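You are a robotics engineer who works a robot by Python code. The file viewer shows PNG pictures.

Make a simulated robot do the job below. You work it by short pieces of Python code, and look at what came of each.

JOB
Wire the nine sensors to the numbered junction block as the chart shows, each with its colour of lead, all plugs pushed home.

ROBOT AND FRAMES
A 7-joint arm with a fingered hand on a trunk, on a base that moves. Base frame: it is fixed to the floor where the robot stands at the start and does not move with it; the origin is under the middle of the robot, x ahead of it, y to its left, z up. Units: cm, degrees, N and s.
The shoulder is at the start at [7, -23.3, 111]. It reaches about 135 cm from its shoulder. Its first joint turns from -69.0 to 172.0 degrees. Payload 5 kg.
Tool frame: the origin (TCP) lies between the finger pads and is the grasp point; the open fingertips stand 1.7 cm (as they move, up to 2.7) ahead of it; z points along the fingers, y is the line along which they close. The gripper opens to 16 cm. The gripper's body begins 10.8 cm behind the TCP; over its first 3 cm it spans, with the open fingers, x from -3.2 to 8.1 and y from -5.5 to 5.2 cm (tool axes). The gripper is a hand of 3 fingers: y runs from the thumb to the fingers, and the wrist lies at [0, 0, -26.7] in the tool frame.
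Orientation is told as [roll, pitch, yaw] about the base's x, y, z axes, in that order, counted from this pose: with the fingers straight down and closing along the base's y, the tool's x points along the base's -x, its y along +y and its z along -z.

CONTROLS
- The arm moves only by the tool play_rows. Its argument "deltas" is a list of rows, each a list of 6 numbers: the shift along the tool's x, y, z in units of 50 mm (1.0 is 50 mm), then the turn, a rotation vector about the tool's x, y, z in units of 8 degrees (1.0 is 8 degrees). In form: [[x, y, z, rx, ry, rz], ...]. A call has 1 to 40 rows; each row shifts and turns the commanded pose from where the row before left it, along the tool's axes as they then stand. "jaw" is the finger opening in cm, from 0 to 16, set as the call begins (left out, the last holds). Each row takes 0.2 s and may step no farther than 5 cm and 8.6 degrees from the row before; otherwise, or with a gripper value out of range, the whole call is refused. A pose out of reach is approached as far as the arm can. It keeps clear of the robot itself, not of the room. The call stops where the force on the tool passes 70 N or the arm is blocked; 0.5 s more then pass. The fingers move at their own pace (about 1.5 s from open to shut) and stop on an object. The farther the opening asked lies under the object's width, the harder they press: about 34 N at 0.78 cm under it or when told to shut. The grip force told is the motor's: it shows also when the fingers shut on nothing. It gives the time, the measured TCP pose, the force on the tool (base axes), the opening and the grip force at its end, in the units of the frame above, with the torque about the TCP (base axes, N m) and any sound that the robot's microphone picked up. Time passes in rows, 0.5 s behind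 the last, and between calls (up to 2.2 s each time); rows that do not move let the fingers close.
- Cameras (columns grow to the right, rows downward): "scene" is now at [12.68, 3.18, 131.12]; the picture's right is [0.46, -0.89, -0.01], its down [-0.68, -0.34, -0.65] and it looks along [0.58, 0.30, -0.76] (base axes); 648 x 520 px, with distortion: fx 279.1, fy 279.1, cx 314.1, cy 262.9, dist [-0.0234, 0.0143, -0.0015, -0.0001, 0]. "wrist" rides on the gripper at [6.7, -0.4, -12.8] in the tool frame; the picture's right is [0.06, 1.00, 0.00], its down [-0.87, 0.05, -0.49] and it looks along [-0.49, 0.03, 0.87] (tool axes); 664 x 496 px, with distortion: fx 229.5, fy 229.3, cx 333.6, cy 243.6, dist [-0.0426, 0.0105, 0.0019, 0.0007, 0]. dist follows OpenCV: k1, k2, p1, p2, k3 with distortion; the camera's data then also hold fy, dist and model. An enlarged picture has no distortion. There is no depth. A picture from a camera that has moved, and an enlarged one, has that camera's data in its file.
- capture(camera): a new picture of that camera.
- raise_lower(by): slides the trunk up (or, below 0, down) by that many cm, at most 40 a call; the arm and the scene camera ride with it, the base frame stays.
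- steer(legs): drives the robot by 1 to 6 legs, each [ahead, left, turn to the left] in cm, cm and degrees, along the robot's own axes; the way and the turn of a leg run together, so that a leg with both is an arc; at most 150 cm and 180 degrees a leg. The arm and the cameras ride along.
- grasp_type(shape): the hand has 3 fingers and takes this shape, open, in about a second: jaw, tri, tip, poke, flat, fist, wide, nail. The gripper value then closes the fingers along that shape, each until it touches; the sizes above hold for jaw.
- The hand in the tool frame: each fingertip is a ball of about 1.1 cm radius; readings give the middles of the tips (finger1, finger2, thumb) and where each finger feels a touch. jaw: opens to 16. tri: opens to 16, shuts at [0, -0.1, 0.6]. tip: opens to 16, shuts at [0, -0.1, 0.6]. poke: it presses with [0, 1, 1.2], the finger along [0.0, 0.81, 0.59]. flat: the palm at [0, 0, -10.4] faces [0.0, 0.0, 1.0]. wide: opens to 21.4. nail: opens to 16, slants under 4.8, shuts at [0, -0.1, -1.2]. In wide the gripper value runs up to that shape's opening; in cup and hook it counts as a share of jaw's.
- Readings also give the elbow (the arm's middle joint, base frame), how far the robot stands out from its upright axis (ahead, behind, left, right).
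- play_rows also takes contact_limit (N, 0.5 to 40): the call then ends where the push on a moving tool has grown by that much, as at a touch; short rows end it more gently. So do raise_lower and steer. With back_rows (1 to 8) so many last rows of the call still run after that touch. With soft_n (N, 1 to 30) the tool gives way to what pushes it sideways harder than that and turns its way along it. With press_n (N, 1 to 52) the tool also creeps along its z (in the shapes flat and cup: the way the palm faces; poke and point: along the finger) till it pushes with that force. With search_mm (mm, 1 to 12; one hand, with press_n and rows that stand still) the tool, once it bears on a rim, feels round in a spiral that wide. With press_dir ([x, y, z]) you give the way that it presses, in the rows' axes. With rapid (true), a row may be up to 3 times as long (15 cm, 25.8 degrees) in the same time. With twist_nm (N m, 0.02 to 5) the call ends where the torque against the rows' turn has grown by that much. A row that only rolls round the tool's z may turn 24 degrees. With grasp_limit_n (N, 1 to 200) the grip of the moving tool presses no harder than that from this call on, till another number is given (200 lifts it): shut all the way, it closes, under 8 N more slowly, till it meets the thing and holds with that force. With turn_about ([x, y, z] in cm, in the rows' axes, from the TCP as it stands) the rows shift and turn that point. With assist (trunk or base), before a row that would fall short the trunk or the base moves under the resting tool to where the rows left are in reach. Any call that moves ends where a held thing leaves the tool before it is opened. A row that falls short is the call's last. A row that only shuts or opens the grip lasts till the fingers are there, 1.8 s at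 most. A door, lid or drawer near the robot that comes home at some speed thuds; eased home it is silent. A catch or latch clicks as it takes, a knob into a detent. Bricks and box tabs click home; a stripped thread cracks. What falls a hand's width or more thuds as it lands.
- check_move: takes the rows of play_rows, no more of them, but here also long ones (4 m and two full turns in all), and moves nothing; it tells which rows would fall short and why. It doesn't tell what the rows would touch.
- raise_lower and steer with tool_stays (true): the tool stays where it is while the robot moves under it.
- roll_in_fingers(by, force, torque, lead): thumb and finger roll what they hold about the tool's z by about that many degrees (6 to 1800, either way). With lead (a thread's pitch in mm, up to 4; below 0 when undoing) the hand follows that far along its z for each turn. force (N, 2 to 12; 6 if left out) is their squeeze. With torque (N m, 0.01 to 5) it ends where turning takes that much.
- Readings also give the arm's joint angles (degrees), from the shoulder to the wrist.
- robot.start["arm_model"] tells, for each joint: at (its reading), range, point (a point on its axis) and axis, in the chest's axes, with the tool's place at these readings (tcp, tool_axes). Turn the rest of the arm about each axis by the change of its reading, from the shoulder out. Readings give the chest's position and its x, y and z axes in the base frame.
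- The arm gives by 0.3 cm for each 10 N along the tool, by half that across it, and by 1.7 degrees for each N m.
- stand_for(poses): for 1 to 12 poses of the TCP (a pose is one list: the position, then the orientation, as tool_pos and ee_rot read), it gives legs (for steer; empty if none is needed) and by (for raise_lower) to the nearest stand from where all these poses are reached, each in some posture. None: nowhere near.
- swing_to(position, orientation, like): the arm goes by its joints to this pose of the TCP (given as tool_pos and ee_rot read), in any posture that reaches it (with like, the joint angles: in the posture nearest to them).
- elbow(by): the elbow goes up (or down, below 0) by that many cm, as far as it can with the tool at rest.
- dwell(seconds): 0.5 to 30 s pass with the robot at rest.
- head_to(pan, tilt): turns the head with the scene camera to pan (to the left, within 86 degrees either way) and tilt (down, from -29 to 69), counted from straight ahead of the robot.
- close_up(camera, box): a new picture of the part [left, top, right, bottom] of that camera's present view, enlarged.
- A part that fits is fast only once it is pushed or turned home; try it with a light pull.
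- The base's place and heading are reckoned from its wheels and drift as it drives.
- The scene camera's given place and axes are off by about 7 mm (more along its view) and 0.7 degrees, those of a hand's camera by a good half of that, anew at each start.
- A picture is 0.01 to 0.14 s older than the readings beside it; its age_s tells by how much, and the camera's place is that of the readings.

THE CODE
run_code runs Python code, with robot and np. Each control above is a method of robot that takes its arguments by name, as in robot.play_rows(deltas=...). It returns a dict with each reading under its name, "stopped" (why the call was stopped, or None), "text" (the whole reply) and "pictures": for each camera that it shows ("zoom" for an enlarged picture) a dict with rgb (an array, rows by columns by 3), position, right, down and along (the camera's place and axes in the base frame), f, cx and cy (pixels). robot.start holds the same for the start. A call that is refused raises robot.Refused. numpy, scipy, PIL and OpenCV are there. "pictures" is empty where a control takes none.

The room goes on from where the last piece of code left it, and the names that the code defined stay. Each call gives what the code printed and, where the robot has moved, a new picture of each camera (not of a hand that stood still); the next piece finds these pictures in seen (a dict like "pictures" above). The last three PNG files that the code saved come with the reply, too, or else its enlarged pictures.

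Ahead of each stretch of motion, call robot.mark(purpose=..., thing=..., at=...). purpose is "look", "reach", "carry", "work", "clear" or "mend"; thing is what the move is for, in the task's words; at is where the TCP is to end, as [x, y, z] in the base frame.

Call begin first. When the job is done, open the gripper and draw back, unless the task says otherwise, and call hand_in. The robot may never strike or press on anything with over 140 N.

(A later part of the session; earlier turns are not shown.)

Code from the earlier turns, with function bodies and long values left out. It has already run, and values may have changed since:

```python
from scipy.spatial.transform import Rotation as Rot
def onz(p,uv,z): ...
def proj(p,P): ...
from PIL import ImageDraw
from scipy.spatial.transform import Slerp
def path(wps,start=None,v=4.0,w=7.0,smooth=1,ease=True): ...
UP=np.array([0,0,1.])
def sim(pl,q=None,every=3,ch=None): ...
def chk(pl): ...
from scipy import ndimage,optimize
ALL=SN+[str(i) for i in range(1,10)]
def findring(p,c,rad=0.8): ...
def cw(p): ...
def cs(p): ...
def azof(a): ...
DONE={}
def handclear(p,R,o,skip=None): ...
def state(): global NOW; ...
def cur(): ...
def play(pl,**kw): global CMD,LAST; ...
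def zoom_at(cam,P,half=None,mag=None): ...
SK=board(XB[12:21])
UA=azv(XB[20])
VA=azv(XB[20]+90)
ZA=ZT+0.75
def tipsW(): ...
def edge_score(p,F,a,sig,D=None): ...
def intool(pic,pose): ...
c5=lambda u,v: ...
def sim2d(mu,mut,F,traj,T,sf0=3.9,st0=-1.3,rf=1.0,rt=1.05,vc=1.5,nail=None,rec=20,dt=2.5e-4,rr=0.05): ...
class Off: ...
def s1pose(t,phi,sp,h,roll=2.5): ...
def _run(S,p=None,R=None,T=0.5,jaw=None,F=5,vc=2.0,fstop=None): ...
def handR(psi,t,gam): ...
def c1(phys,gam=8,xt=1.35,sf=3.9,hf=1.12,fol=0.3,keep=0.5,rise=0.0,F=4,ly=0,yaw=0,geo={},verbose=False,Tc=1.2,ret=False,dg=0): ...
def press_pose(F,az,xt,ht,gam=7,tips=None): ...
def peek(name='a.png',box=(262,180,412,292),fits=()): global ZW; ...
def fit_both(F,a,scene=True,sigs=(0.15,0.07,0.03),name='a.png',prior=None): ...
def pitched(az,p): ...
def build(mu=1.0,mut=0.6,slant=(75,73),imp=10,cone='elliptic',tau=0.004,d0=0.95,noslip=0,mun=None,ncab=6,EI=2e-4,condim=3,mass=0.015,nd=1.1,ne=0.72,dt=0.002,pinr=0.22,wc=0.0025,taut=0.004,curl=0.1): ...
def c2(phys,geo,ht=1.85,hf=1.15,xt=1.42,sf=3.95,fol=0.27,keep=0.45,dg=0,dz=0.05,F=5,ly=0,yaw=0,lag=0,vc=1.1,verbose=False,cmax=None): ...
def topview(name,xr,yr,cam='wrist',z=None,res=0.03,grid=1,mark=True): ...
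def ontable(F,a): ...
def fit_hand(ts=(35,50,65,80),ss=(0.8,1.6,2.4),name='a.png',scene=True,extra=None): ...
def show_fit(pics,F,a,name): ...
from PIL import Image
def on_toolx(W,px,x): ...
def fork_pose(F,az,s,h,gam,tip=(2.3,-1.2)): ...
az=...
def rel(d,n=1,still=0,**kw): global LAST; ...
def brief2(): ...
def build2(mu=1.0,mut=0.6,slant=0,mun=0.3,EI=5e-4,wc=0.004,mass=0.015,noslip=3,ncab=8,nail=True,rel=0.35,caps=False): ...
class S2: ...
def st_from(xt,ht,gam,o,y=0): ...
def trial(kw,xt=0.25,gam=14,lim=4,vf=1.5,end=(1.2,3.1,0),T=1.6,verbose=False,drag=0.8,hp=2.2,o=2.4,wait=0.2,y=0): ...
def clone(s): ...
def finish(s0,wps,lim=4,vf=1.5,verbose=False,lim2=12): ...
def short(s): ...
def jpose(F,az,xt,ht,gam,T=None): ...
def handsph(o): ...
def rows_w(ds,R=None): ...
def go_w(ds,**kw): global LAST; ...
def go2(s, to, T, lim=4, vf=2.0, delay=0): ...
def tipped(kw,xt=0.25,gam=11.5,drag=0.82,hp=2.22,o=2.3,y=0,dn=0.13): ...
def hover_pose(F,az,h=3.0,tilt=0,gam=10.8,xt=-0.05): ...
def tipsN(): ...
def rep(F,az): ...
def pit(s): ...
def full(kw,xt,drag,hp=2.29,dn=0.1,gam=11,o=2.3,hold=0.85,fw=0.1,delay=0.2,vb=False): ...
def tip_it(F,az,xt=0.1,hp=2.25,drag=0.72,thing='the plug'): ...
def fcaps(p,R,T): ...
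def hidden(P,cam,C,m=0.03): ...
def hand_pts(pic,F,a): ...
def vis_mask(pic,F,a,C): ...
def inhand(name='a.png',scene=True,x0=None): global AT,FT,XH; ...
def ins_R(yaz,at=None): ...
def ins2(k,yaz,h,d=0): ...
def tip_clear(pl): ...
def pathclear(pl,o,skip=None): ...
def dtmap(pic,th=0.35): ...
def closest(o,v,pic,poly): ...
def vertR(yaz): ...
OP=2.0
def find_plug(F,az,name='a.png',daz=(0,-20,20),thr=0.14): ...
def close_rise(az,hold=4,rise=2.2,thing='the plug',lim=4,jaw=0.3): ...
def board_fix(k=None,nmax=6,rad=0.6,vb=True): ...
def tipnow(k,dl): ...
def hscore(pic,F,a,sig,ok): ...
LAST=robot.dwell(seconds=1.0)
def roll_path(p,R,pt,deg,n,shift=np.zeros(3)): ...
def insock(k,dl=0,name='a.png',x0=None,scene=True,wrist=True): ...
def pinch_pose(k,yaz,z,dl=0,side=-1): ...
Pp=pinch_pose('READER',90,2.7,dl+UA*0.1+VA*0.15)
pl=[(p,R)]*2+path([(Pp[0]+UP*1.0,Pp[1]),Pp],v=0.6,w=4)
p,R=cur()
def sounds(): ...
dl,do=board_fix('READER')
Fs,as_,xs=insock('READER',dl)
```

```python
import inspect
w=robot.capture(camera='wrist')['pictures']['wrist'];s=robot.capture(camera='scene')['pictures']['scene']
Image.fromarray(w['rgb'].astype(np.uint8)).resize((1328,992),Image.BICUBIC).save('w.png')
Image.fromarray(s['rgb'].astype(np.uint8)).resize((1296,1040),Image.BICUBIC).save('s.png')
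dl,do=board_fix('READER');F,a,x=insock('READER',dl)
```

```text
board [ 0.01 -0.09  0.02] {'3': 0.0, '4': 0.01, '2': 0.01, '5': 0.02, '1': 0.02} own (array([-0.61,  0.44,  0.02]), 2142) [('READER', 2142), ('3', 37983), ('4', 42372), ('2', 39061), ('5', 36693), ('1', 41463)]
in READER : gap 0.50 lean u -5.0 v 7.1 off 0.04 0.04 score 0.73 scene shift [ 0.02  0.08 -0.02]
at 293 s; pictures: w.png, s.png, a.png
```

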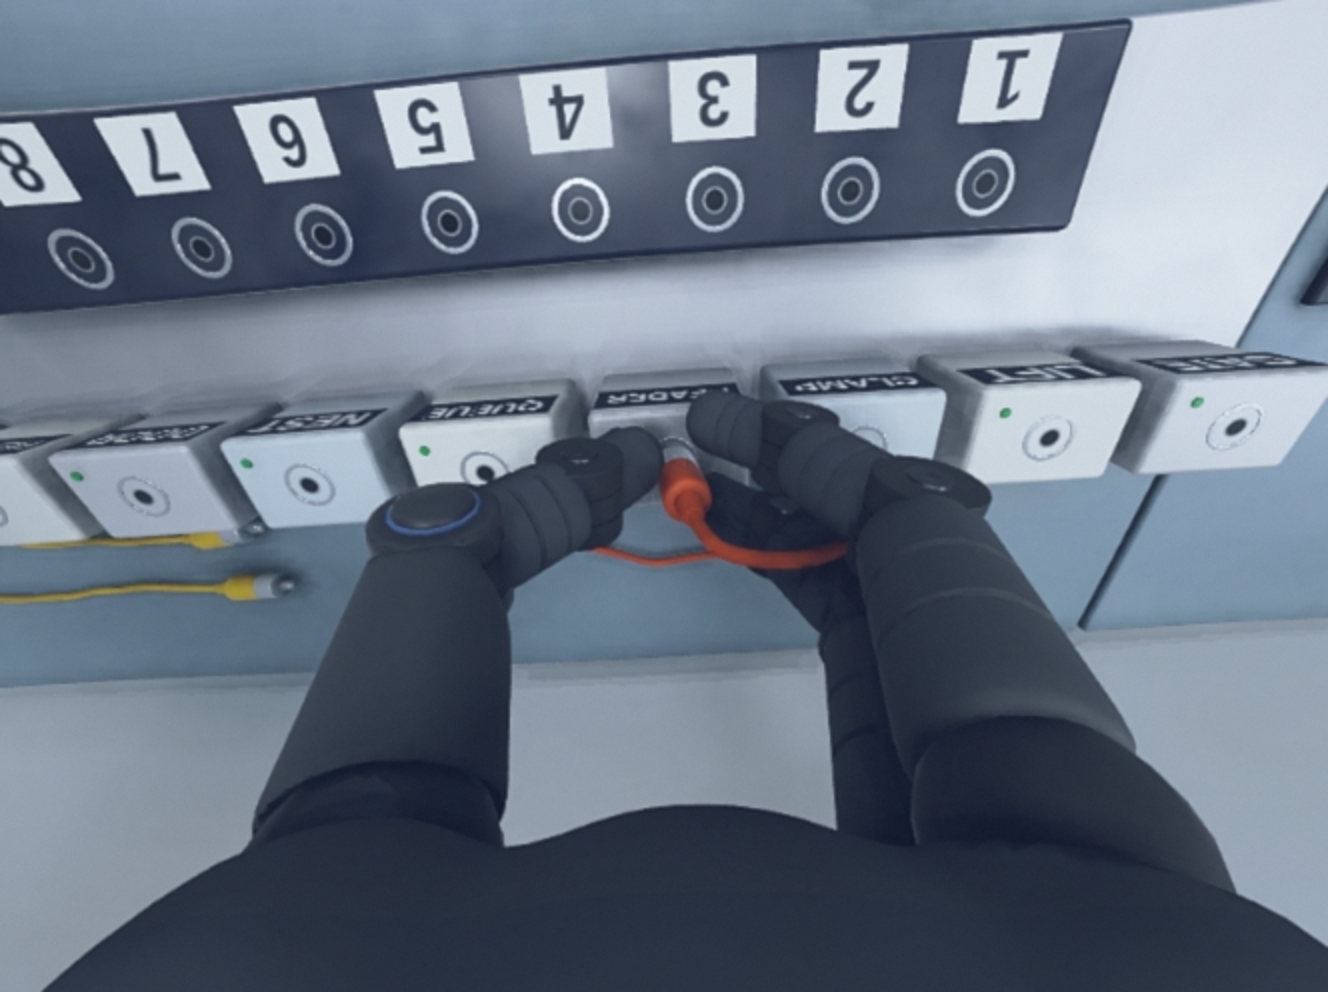

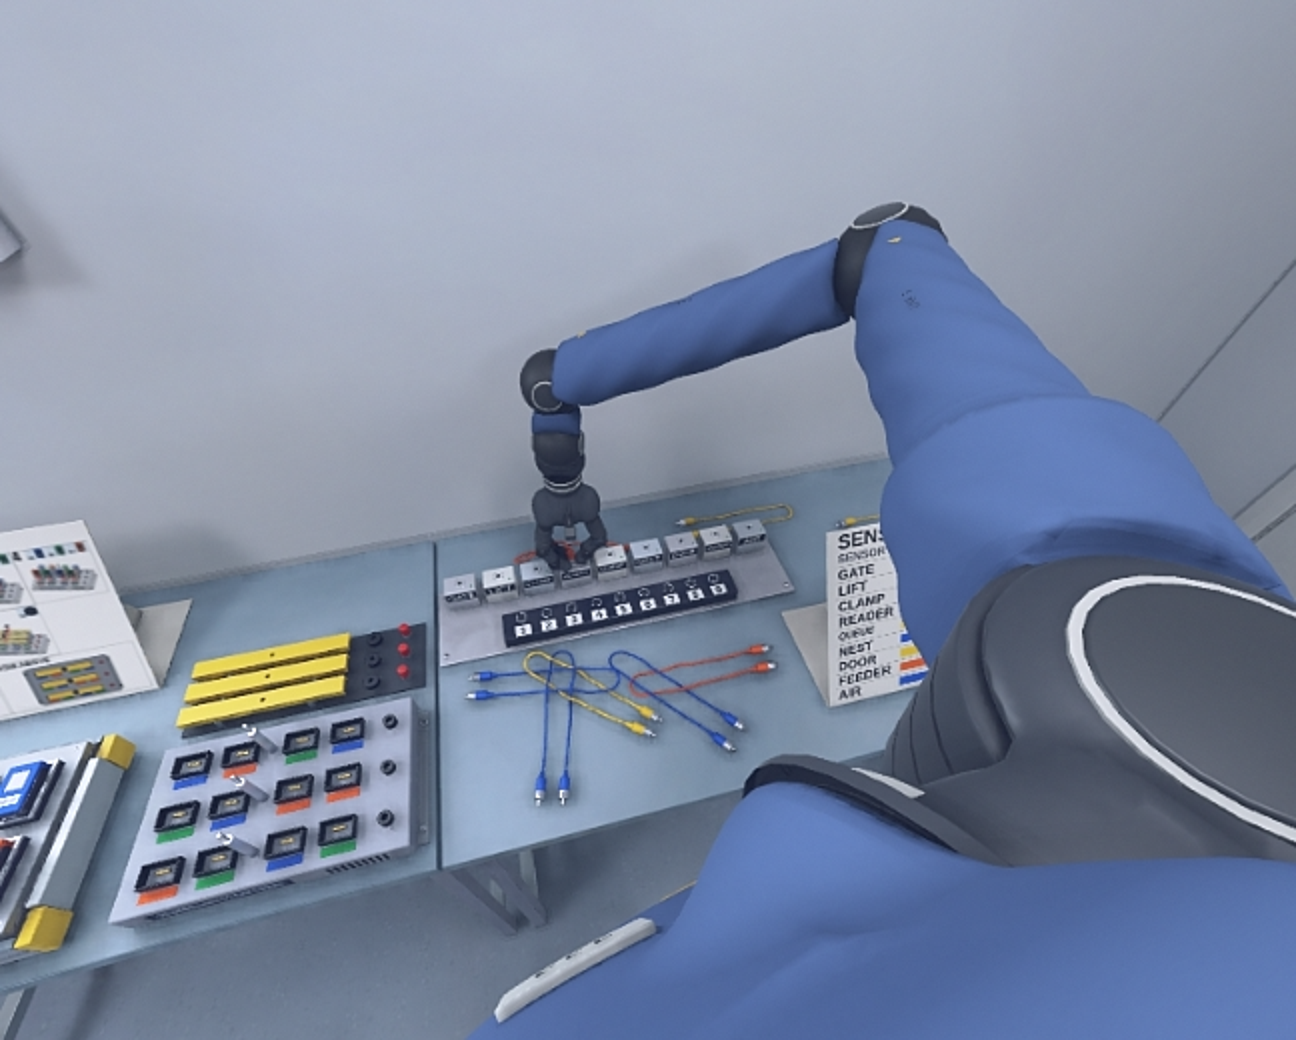

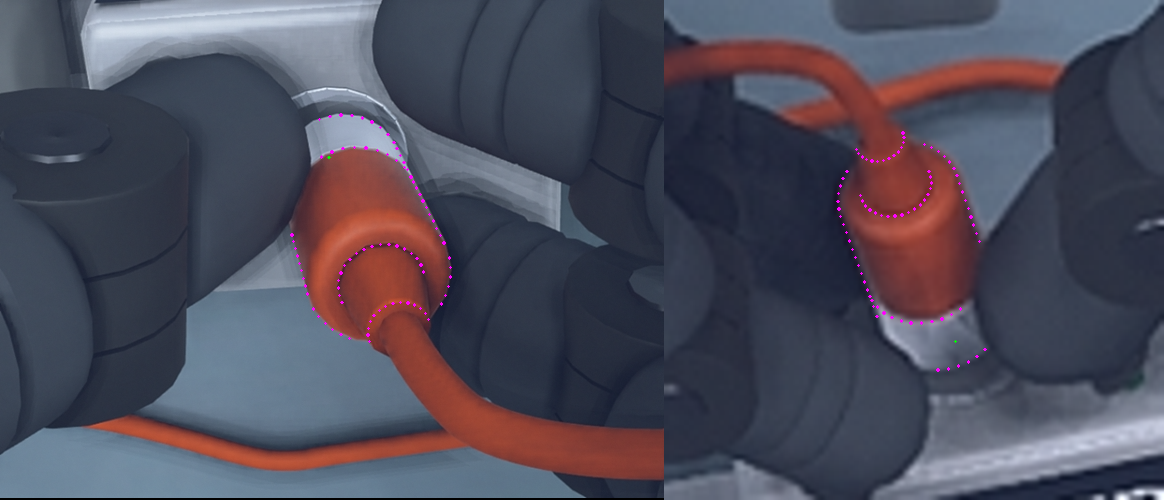

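```python
def axis_at(F,a,k,dl,z):
    S=SK[k]+dl;return F+a*((S[2]+z-F[2])/a[2])
p,R=cur();c=axis_at(F,a,'READER',dl,2.65);print(c-SK['READER']-dl,(c-p)@R)
tgt=c-R@np.array([-0.8,0.06,0.55]);d=tgt-p;print(d)
robot.mark(purpose='mend',thing='orange plug in READER',at=list(map(float,tgt)))
go_w([0*d,0*d,d*0.5,d*0.5],jaw=1.7);brief2()
go_w([0*d]*6,jaw=0,grasp_limit_n=18);brief2();print(sounds())
dl,do=board_fix('READER');F,a,x=insock('READER',dl);p,R=cur();print((axis_at(F,a,'READER',dl,tipsW()[2,2]-SK['READER'][2])-p)@R)
```

```text
[-0.26  0.37  2.65] [-0.49  0.39 -0.49]
[-0.32  0.33  1.04]
t 295.1 None h [8.79 8.73 8.85] p [55.94 54.22 93.39] F [0.2, -0.2, 0.4] op 1.62 0.2 tips [[1.51, 1.89, 0.61], [-1.51, 1.94, 0.67], [0.06, -2.07, 0.54]] touch None
t 296.9 None h [9.08 8.67 8.95] p [55.95 54.19 93.34] F [0.61, -0.15, 0.01] op 0.28 17.4 tips [[1.53, -0.22, 0.26], [-1.52, 1.39, 0.68], [0.03, -1.46, 0.39]] touch [None, [-1.18, 0.65, 0.6], [-0.22, -0.58, 0.43]]
[]
board [0.06 0.03 0.12] {'3': 0.0, '4': 0.02, '2': 0.01, '5': 0.02, '1': 0.02, 'LIFT': 0.02} own None [('3', 32340), ('4', 41296), ('2', 37468), ('5', 31204), ('1', 42000), ('LIFT', 12933)]
in READER : gap 0.33 lean u -1.0 v 9.9 off -0.00 -0.02 score 0.33 scene shift [-0.   -0.03 -0.12]
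[-0.91  0.15  0.28]
at 303 s; pictures: scene, wrist, a.png
```

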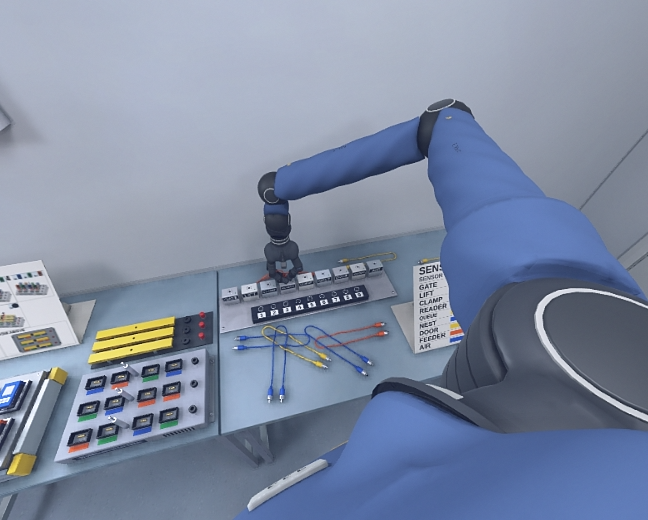

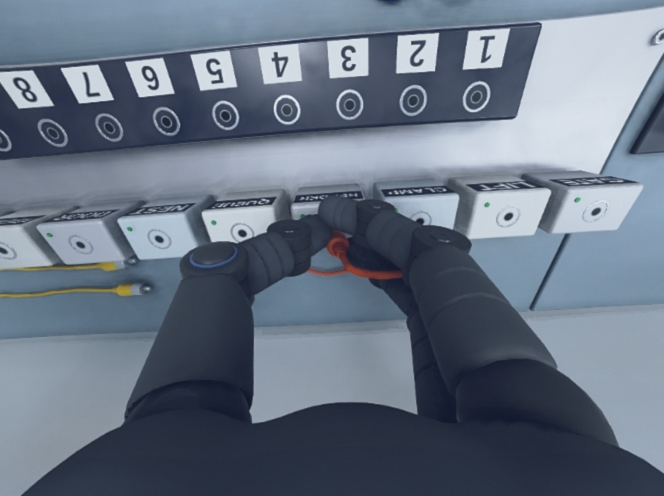

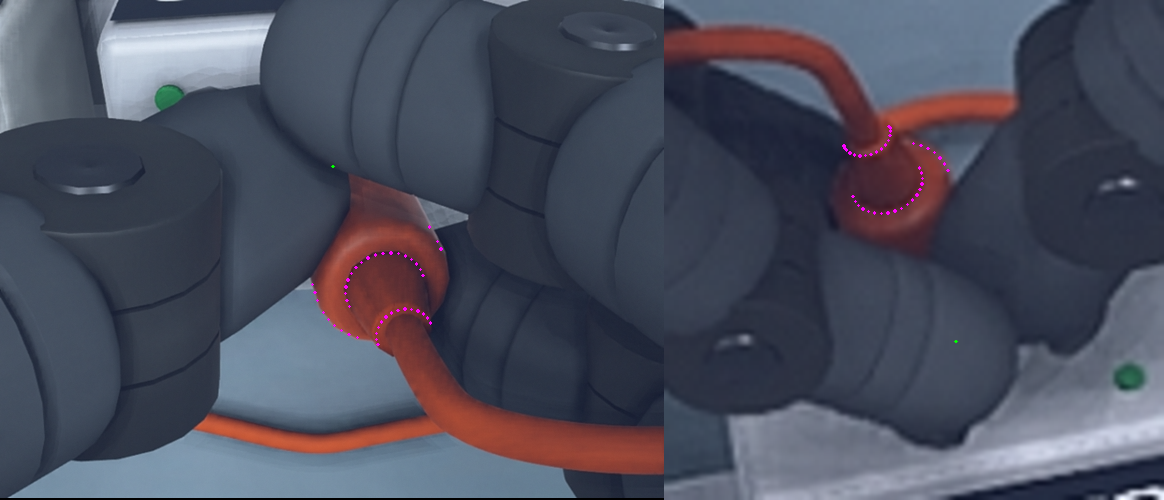

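```python
p,R=cur();c=p+R@np.array([-0.8,0.08,0.5]);d=(SK['READER']+dl-c)*[1,1,0];print(d,c-SK['READER']-dl)
robot.mark(purpose='work',thing='push the orange plug home in READER',at=list(map(float,p+d-UP*0.5)))
go_w([d*0.5,d*0.5-UP*0.05]+[-UP*0.15]*5+[0*d]*2,contact_limit=20);brief2();print(sounds(),LAST['torque'])
dl,do=board_fix('READER');F,a,x=insock('READER',dl,x0=[[0.3,0,0,0,0],[0,0,0,0,0]])
```

```text
[ 0.23 -0.44 -0.  ] [-0.23  0.44  2.71]
t 305.0 None h [8.59 8.2  8.56] p [56.2  53.88 92.86] F [-0.36, 2.16, 9.99] op 0.35 18.2 tips [[1.53, -0.22, 0.26], [-1.52, 1.39, 0.68], [0.04, -1.22, 0.3]] touch [None, [-1.15, 0.82, 0.67], [-0.24, -0.52, 0.44]]
[] [0.11, -0.11, -0.03]
board [ 0.09  0.01 -0.01] {'3': 0.0, '4': 0.01, 'QUEUE': 0.01, '2': 0.0, '5': 0.0, '1': 0.01} own None [('3', 45649), ('4', 52573), ('QUEUE', 11553), ('2', 45233), ('5', 32464), ('1', 58830)]
in READER : gap 0.13 lean u 3.6 v 5.8 off -0.00 -0.03 score 0.31 scene shift [-0.06 -0.02  0.01]
at 305 s; pictures: scene, wrist, a.png
```

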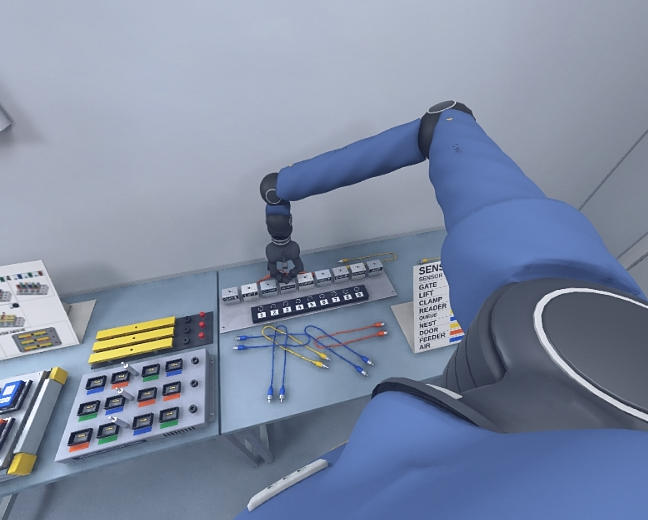

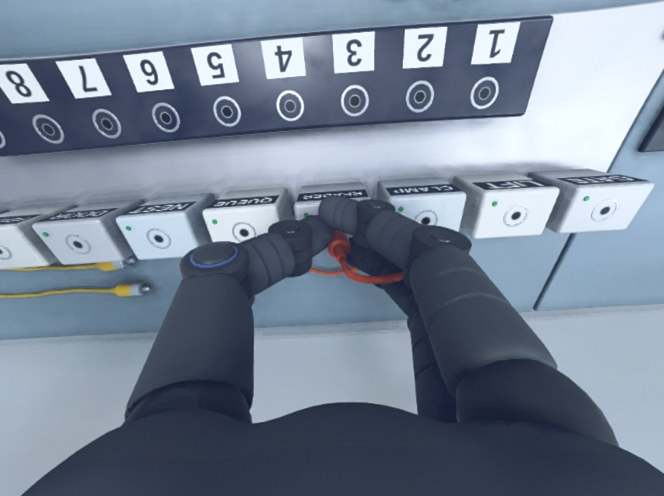

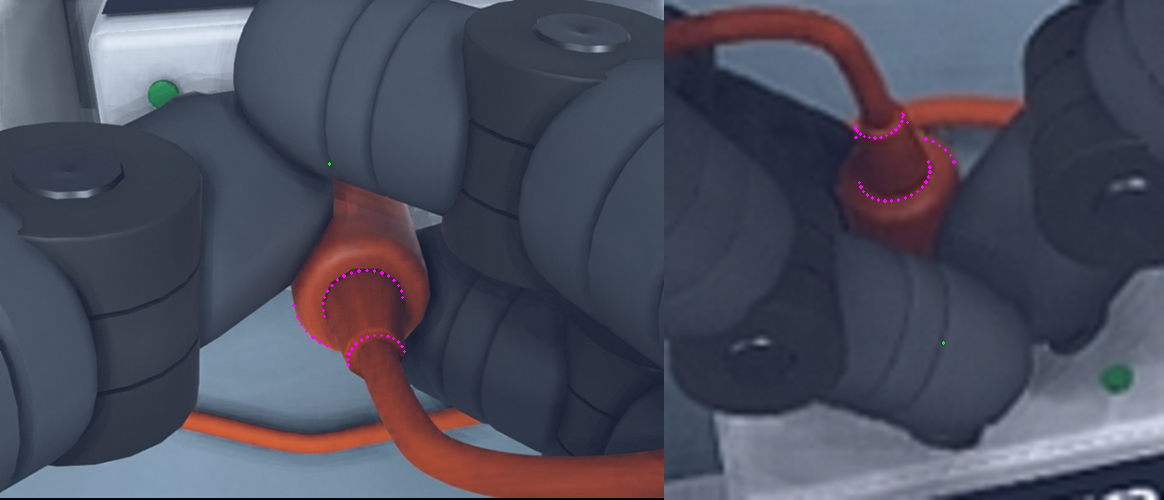

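```python
p,R=cur();d=-VA*0.3-UA*0.1
robot.mark(purpose='work',thing='push the orange plug home in READER',at=list(map(float,p+d-UP*0.3)))
go_w([d*0.5,d*0.5,-UP*0.12,-UP*0.12,-UP*0.12]+[0*d]*2,grasp_limit_n=30,jaw=0);brief2();print(sounds(),LAST['torque'])
dl,do=board_fix('READER');F,a,x=insock('READER',dl,x0=[[0.3,0,0,0,0],[0,0,0,0,0]])
```

```text
t 306.5 None h [8.41 7.93 8.22] p [56.23 53.59 92.55] F [0.91, 4.86, 8.92] op 0.35 29.9 tips [[1.52, -0.17, 0.13], [-1.41, 1.5, 0.64], [-0.1, -1.15, 0.32]] touch [None, [-1.22, 0.83, 0.6], [-0.13, -0.36, 0.34]]
['heard: snap'] [0.16, -0.09, 0.05]
board [ 0.07 -0.07  0.08] {'3': 0.01, '4': 0.01, '2': 0.02, '5': 0.02, '1': 0.04, '6': 0.03} own None [('3', 39129), ('4', 37705), ('2', 36212), ('5', 34715), ('1', 40214), ('6', 30756)]
in READER : gap -0.21 lean u 4.1 v 4.3 off 0.00 -0.02 score 0.32 scene shift [-0.01  0.07 -0.08]
at 307 s; pictures: scene, wrist, a.png
```

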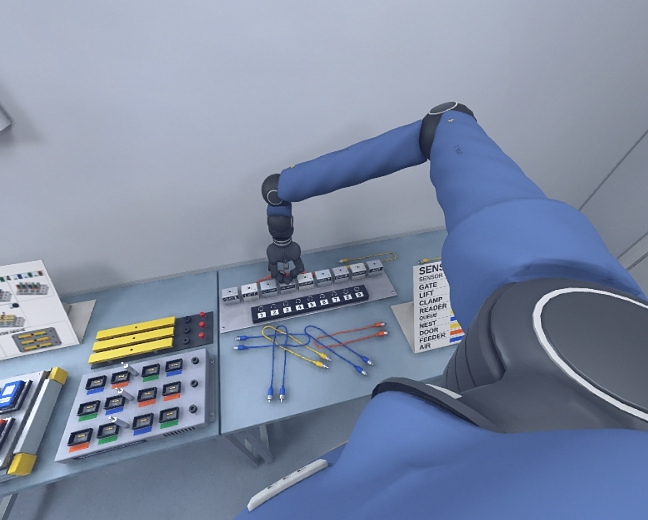

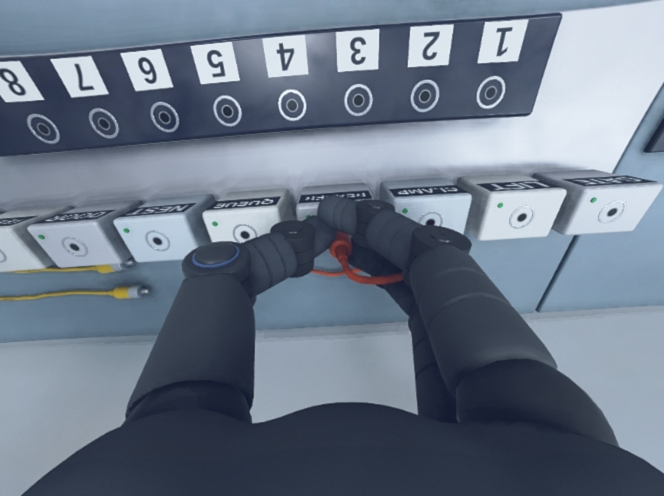

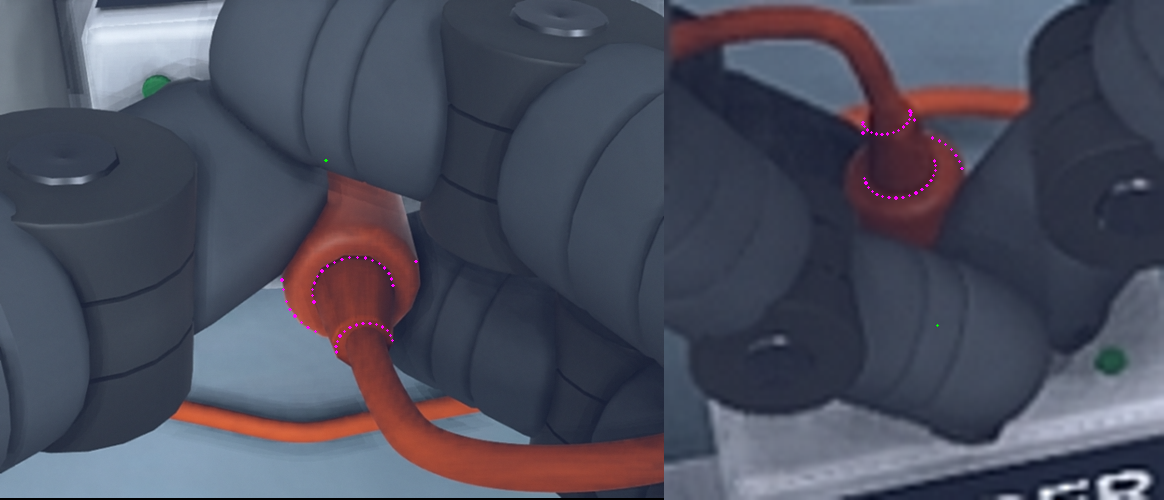

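```python
p,R=cur();d=VA*0.12+UP*0.45
robot.mark(purpose='work',thing='light pull on the orange plug in READER',at=list(map(float,p+d)))
go_w([d*0.5,d*0.5]+[0*d]*2);brief2();print(sounds(),LAST['torque'])
```

```text
t 307.4 None h [8.34 7.85 8.15] p [56.18 53.65 92.47] F [1.8, 3.78, -0.14] op 0.32 30.1 tips [[1.52, -0.17, 0.13], [-1.41, 1.5, 0.64], [-0.1, -1.15, 0.32]] touch [None, [-1.21, 0.93, 0.71], [0.02, -0.36, 0.31]]
[] [0.14, -0.04, 0.0]
at 307 s; pictures: scene, wrist
```

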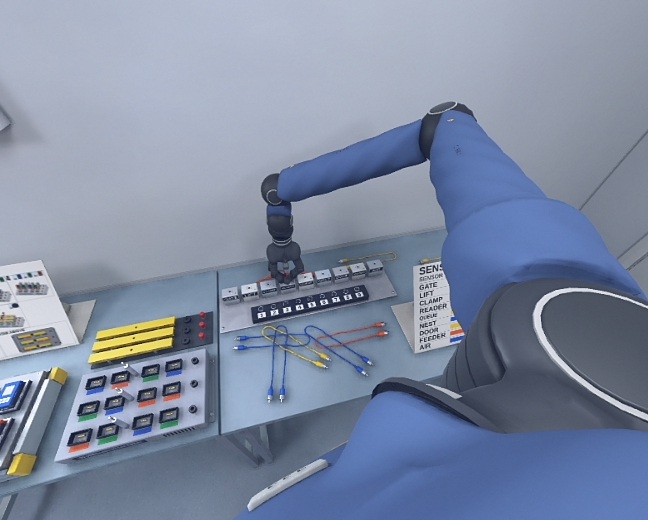

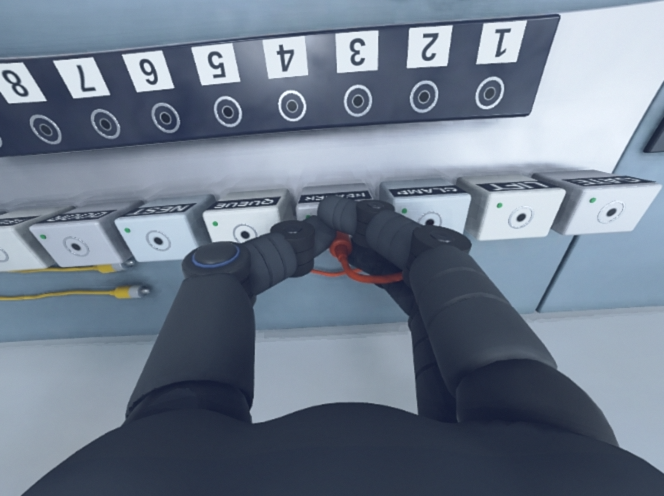

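```python
d=VA*0.08+UP*0.2
go_w([d]+[0*d]*2);brief2();print(sounds(),LAST['ft_force'])
```

```text
t 308.1 None h [8.39 7.9  8.2 ] p [56.15 53.64 92.52] F [2.19, 3.83, 0.11] op 0.3 29.7 tips [[1.52, -0.17, 0.13], [-1.41, 1.5, 0.64], [-0.1, -1.15, 0.32]] touch [None, [-1.2, 0.85, 0.71], [0.02, -0.36, 0.31]]
[] [1.8, 2.8, 0.2]
at 308 s; pictures: scene, wrist
```

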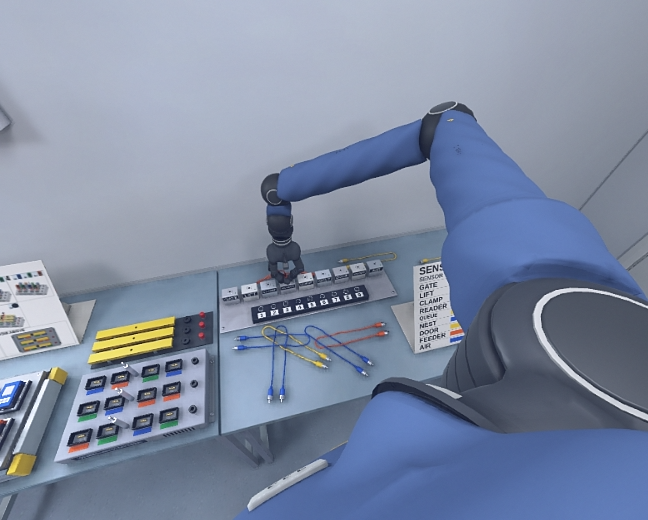

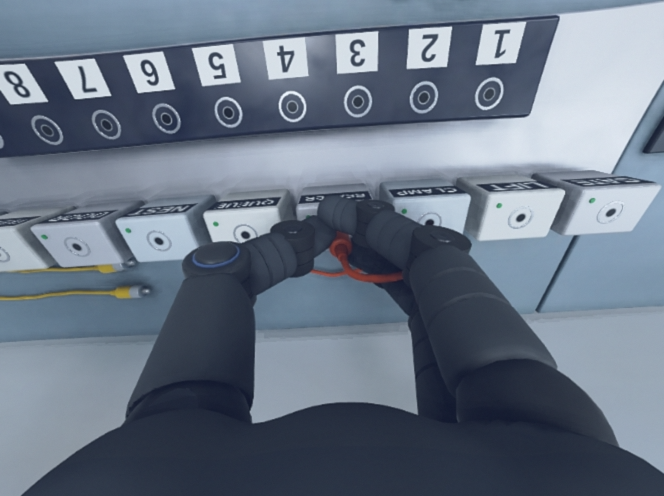

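```python
print(LAST['tool_pos'],LAST['joint angles'],LAST['chest position'])
go_w([UP*0.1]*4+[0*UP]*2,contact_limit=4);brief2();print(sounds(),LAST['ft_force'],LAST['tool_pos'],LAST['joint angles'],LAST['chest position'])
```

```text
[56.16, 53.74, 92.67] [85.8, 51.3, -110.4, 101.2, -66.9, -7.6, 78.7] [-22.94, 49.44, 149.91]
t 309.5 None h [8.6  7.95 8.41] p [56.04 53.59 92.73] F [2.68, 2.55, -3.41] op 0.24 30.1 tips [[1.52, -0.17, 0.13], [-1.49, 1.6, 0.8], [-0.1, -1.15, 0.32]] touch [None, [-1.13, 0.94, 0.89], [0.09, -0.41, 0.24]]
[] [3.4, 2.1, -2.5] [56.07, 53.66, 92.76] [86.0, 51.3, -110.3, 101.4, -67.2, -7.5, 79.0] [-22.99, 49.41, 150.01]
at 310 s; pictures: scene, wrist
```

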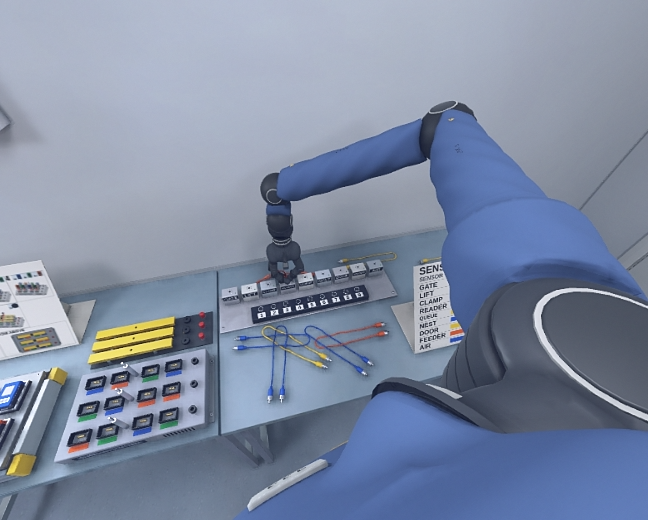

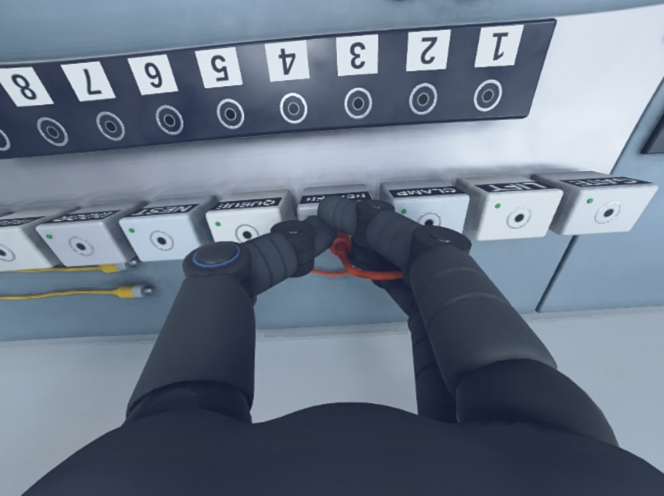

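```python
p,R=cur();robot.mark(purpose='clear',thing='orange plug in READER',at=list(map(float,p+UP*6+UA*1)))
go_w([0*UP,0*UP,0*UP,UP*1,UP*2,UP*2+UA*0.5,UP*1+UA*0.5],jaw=OP);brief2();print(sounds())
dl,do=board_fix('READER');F,a,x=insock('READER',dl,x0=[[0.3,0,0,0,0],[0,0,0,0,0]])
Image.fromarray(NOW['rgb'].astype(np.uint8)).resize((1328,992),Image.BICUBIC).save('w.png')
```

```text
t 312.4 None h [14.51 14.45 14.51] p [56.98 53.73 99.11] F [-0.1, -0.3, 0.2] op 1.92 0.0 tips [[1.48, 2.07, 0.6], [-1.56, 1.97, 0.67], [-0.01, -2.23, 0.6]] touch None
[]
board [ 0.01  0.04 -0.03] {'READER': 0.01, 'CLAMP': 0.01, 'QUEUE': 0.01, '3': 0.01, '4': 0.0, '2': 0.01} own (array([ 0.02,  0.05, -0.03]), 1780) [('READER', 1780), ('CLAMP', 11024), ('QUEUE', 14619), ('3', 33847), ('4', 43115), ('2', 35234)]
in READER : gap 0.08 lean u -3.3 v 1.4 off 0.01 0.02 score 0.90 scene shift [-0.01 -0.05  0.03]
at 312 s; pictures: scene, wrist, a.png, w.png
```

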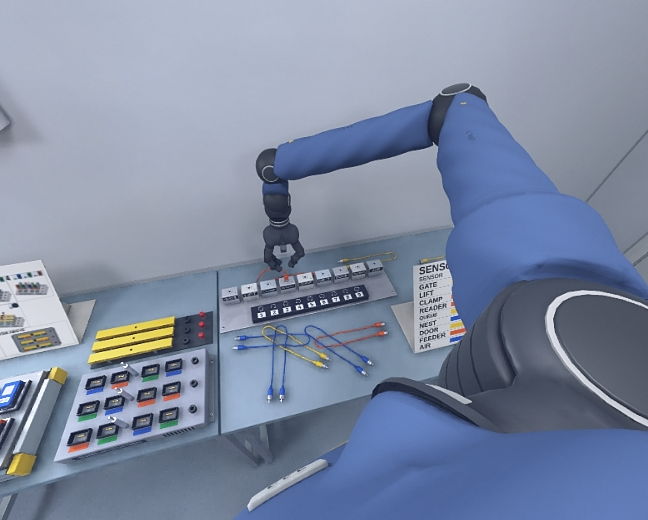

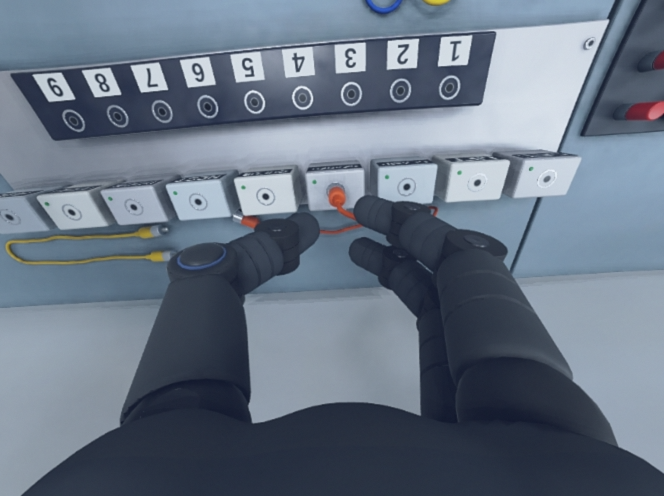

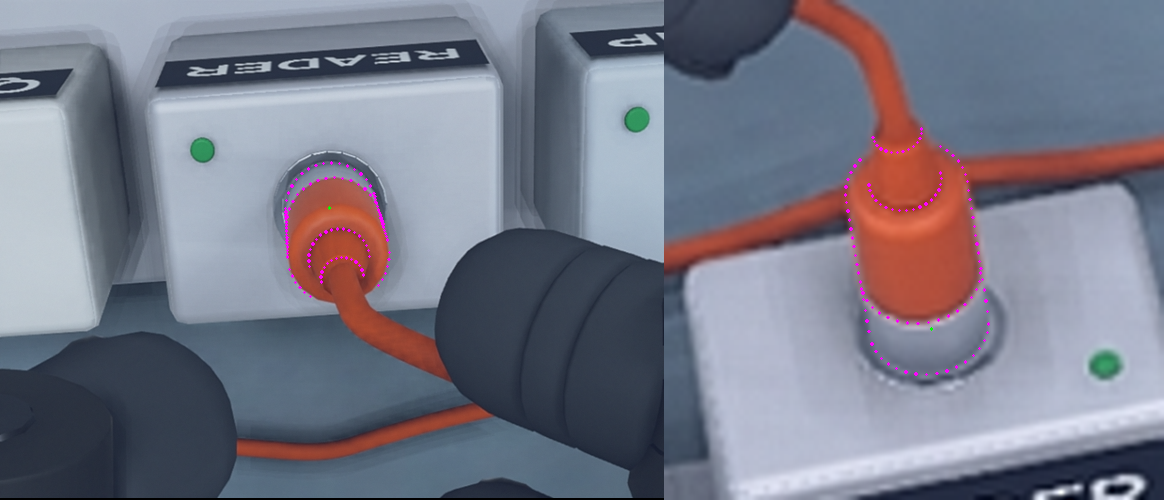

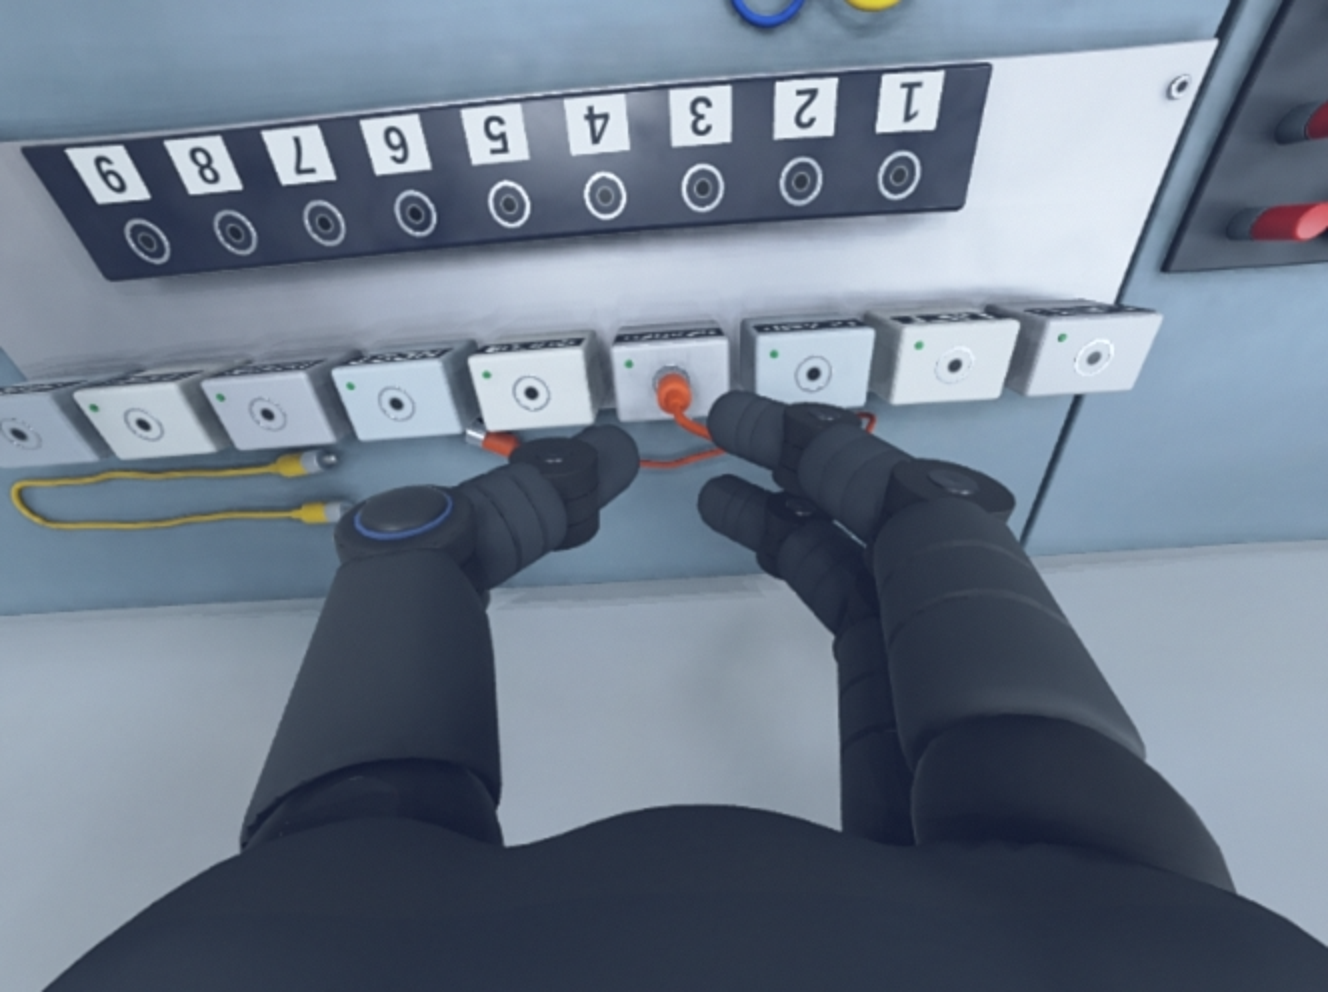

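```python
print(DONE,type(DONE));
if 'READER' not in DONE: (DONE.append if isinstance(DONE,list) else DONE.add)('READER')
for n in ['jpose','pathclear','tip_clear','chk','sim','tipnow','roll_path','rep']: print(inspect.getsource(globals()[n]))
F,az=find_plug([71.1,39.4,ZA],-108,thr=0.05)
for tl in (0,4,-4,8,-8):
    p,R=hover_pose(F,az,h=2.2,tilt=tl,gam=11.5,xt=0.8);print(tl,handclear(p,R,2.0),(p-R[:,2]*26.7-SK['QUEUE'])@UA)
```

```text
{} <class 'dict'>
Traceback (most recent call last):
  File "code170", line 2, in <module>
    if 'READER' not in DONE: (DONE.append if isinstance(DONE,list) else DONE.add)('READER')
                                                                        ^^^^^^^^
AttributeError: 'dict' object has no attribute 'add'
at 312 s; pictures: none, as the robot has not moved
```

```python
DONE['READER']='o'
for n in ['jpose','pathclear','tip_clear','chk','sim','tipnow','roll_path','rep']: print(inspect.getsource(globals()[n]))
F,az=find_plug([71.1,39.4,ZA],-108,thr=0.05)
for tl in (0,4,-4,8,-8):
    p,R=hover_pose(F,az,h=2.2,tilt=tl,gam=11.5,xt=0.8);print(tl,handclear(p,R,2.0),(p-R[:,2]*26.7-SK['QUEUE'])@UA)
```

```text
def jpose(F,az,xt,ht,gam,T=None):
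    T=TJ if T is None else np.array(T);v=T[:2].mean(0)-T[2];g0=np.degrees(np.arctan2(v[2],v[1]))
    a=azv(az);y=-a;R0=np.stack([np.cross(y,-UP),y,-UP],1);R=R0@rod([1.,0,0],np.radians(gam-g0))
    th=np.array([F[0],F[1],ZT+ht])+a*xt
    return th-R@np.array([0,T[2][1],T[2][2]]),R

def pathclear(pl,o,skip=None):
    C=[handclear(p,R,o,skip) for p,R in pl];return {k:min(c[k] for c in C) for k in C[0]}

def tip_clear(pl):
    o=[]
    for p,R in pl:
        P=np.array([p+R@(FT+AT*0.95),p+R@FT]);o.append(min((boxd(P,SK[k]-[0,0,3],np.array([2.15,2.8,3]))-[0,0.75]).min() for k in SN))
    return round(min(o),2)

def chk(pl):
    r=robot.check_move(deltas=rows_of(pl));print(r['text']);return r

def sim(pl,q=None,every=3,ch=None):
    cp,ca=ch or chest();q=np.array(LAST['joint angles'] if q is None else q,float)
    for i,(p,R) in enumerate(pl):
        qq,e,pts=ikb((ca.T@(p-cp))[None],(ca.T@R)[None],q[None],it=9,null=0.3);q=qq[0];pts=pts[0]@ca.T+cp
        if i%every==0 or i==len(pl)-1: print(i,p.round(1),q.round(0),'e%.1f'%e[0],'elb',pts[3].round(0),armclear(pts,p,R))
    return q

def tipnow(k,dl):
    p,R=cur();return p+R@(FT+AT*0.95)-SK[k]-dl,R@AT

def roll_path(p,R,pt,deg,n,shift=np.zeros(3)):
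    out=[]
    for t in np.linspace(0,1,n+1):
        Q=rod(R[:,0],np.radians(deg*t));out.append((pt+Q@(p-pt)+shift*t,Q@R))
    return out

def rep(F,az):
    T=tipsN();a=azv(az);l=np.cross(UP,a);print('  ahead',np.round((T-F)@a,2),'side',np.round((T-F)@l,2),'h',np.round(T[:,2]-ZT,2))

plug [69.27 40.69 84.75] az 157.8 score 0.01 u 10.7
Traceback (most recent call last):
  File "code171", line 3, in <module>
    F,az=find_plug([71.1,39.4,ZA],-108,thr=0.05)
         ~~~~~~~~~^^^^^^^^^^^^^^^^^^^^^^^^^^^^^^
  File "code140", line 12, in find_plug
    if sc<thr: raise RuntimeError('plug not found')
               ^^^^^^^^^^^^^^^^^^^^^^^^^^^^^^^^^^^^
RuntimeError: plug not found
at 312 s; pictures: a.png
```

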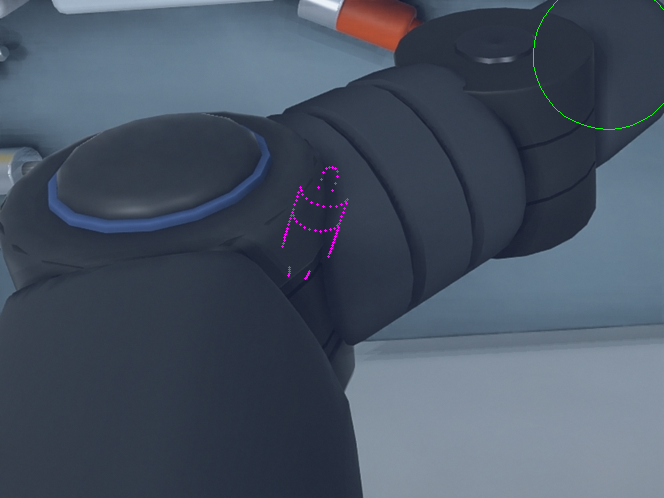

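```python
Wp=cw(NOW);A=onz(Wp,(234,216),ZA);B=onz(Wp,(256,223),ZA);print(A,B,azof(A-B))
F,az=find_plug(A,azof(A-B),thr=0.05,daz=(0,-10,10))
print((F-SK['QUEUE'])@UA,(F-SK['QUEUE'])@VA)
for tl in (0,4,-4,8,-8,-15,15):
    p,R=hover_pose(F,az,h=2.2,tilt=tl,gam=11.5,xt=0.8);print(tl,handclear(p,R,2.0),(p-R[:,2]*26.7-SK['QUEUE'])@UA)
```

```text
[62.37 41.14 84.75] [63.24 43.88 84.75] -107.48618091370756
plug [62.26 41.28 84.75] az -111.6 score 0.16 u 3.8
3.7733624038156983 -6.084416380937321
0 {'table': 0.19, 'wall': 5.88, 'sens': -0.6, 'block': 8.47, 'chart': 31.94, 'plugs': 6.04} 6.72462331360372
4 {'table': 0.09, 'wall': 7.49, 'sens': -0.83, 'block': 8.24, 'chart': 31.71, 'plugs': 5.72} 5.108564345075157
-4 {'table': 0.09, 'wall': 4.26, 'sens': -0.36, 'block': 8.63, 'chart': 32.22, 'plugs': 6.35} 8.340682282132276
8 {'table': -0.01, 'wall': 7.9, 'sens': -1.07, 'block': 7.98, 'chart': 31.54, 'plugs': 5.29} 3.5003786533955825
-8 {'table': -0.01, 'wall': 2.65, 'sens': -0.13, 'block': 8.79, 'chart': 32.55, 'plugs': 6.67} 9.94886797381185
-15 {'table': -0.17, 'wall': -0.12, 'sens': 0.09, 'block': 8.79, 'chart': 33.24, 'plugs': 7.24} 12.720723985179772
15 {'table': -0.17, 'wall': 8.4, 'sens': -1.35, 'block': 7.33, 'chart': 31.36, 'plugs': 4.36} 0.728522642027661
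at 312 s; pictures: a.png
```

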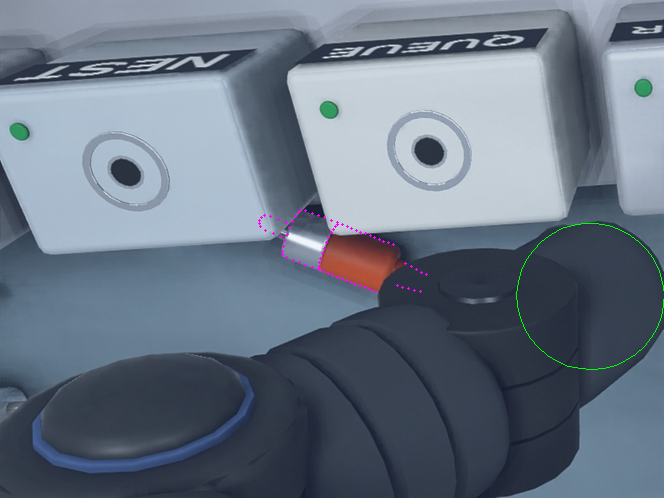

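```python
F1,AZ1=F,az
ph,Rh=hover_pose(F1,AZ1,h=3.1,tilt=-9,gam=10,xt=0.1)
pv=ph+UA*2.2+UP*4.5
p,R=cur();pl=path([((p+pv)/2+UP*2.2,Slerp([0,1],Rot.from_matrix([R,Rh]))(0.5).as_matrix()),(pv,Rh)],v=3.5,w=7)
print(len(pl),pathclear(pl,2.0));chk(pl);sim(pl)
robot.mark(purpose='reach',thing='the other plug of the orange lead',at=list(map(float,ph)))
play(pl,jaw=OP)
F1,AZ1=find_plug(F1,AZ1,daz=(0,-8,8))
```

```text
7 {'table': 5.48, 'wall': 0.02, 'sens': 2.94, 'block': 11.2, 'chart': 32.4, 'plugs': 2.71}
every row is in reach
fingertips at the last pose, as now bent (base frame): [[64.5, 46.0, 91.1], [67.3, 44.9, 90.6], [64.5, 41.5, 91.6]]
0 [57.  53.7 99.1] [  91.   52. -111.  103.  -70.   -4.   80.] e0.0 elb [ 47.  15. 150.] ([39.8, 38.0, 43.8, 40.8], 16.5)
3 [61.5 48.1 96.7] [  92.   51. -116.   92.  -71.    5.   81.] e0.0 elb [ 48.  15. 150.] ([40.1, 37.9, 42.8, 39.1], 9.9)
6 [65.3 43.5 91.8] [  90.   49. -120.   79.  -70.   13.   81.] e0.0 elb [ 48.  18. 148.] ([38.3, 36.1, 42.4, 39.3], 4.2)
t 314.1 stop None pos [65.33 43.53 91.84] err [ 0.08 -0.01  0.08] ang 0.2 F [-0.1, 0.9, -1.0] open 1.92 grip 0.1 q [87.9, 49.6, -115.1, 79.7, -73.5, 10.6, 80.7] elb [47.72, 16.87, 146.61]
    torque: [-0.08, 0.01, 0.04] | fingertips: [[1.48, 2.07, 0.6], [-1.56, 1.97, 0.67], [-0.01, -2.23, 0.6]] | joints allow a turn about the tool's z of: [90.0, -260.0]
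plug [62.37 41.28 84.75] az -111.4 score 0.27 u 3.9
at 314 s; pictures: scene, wrist, a.png
```

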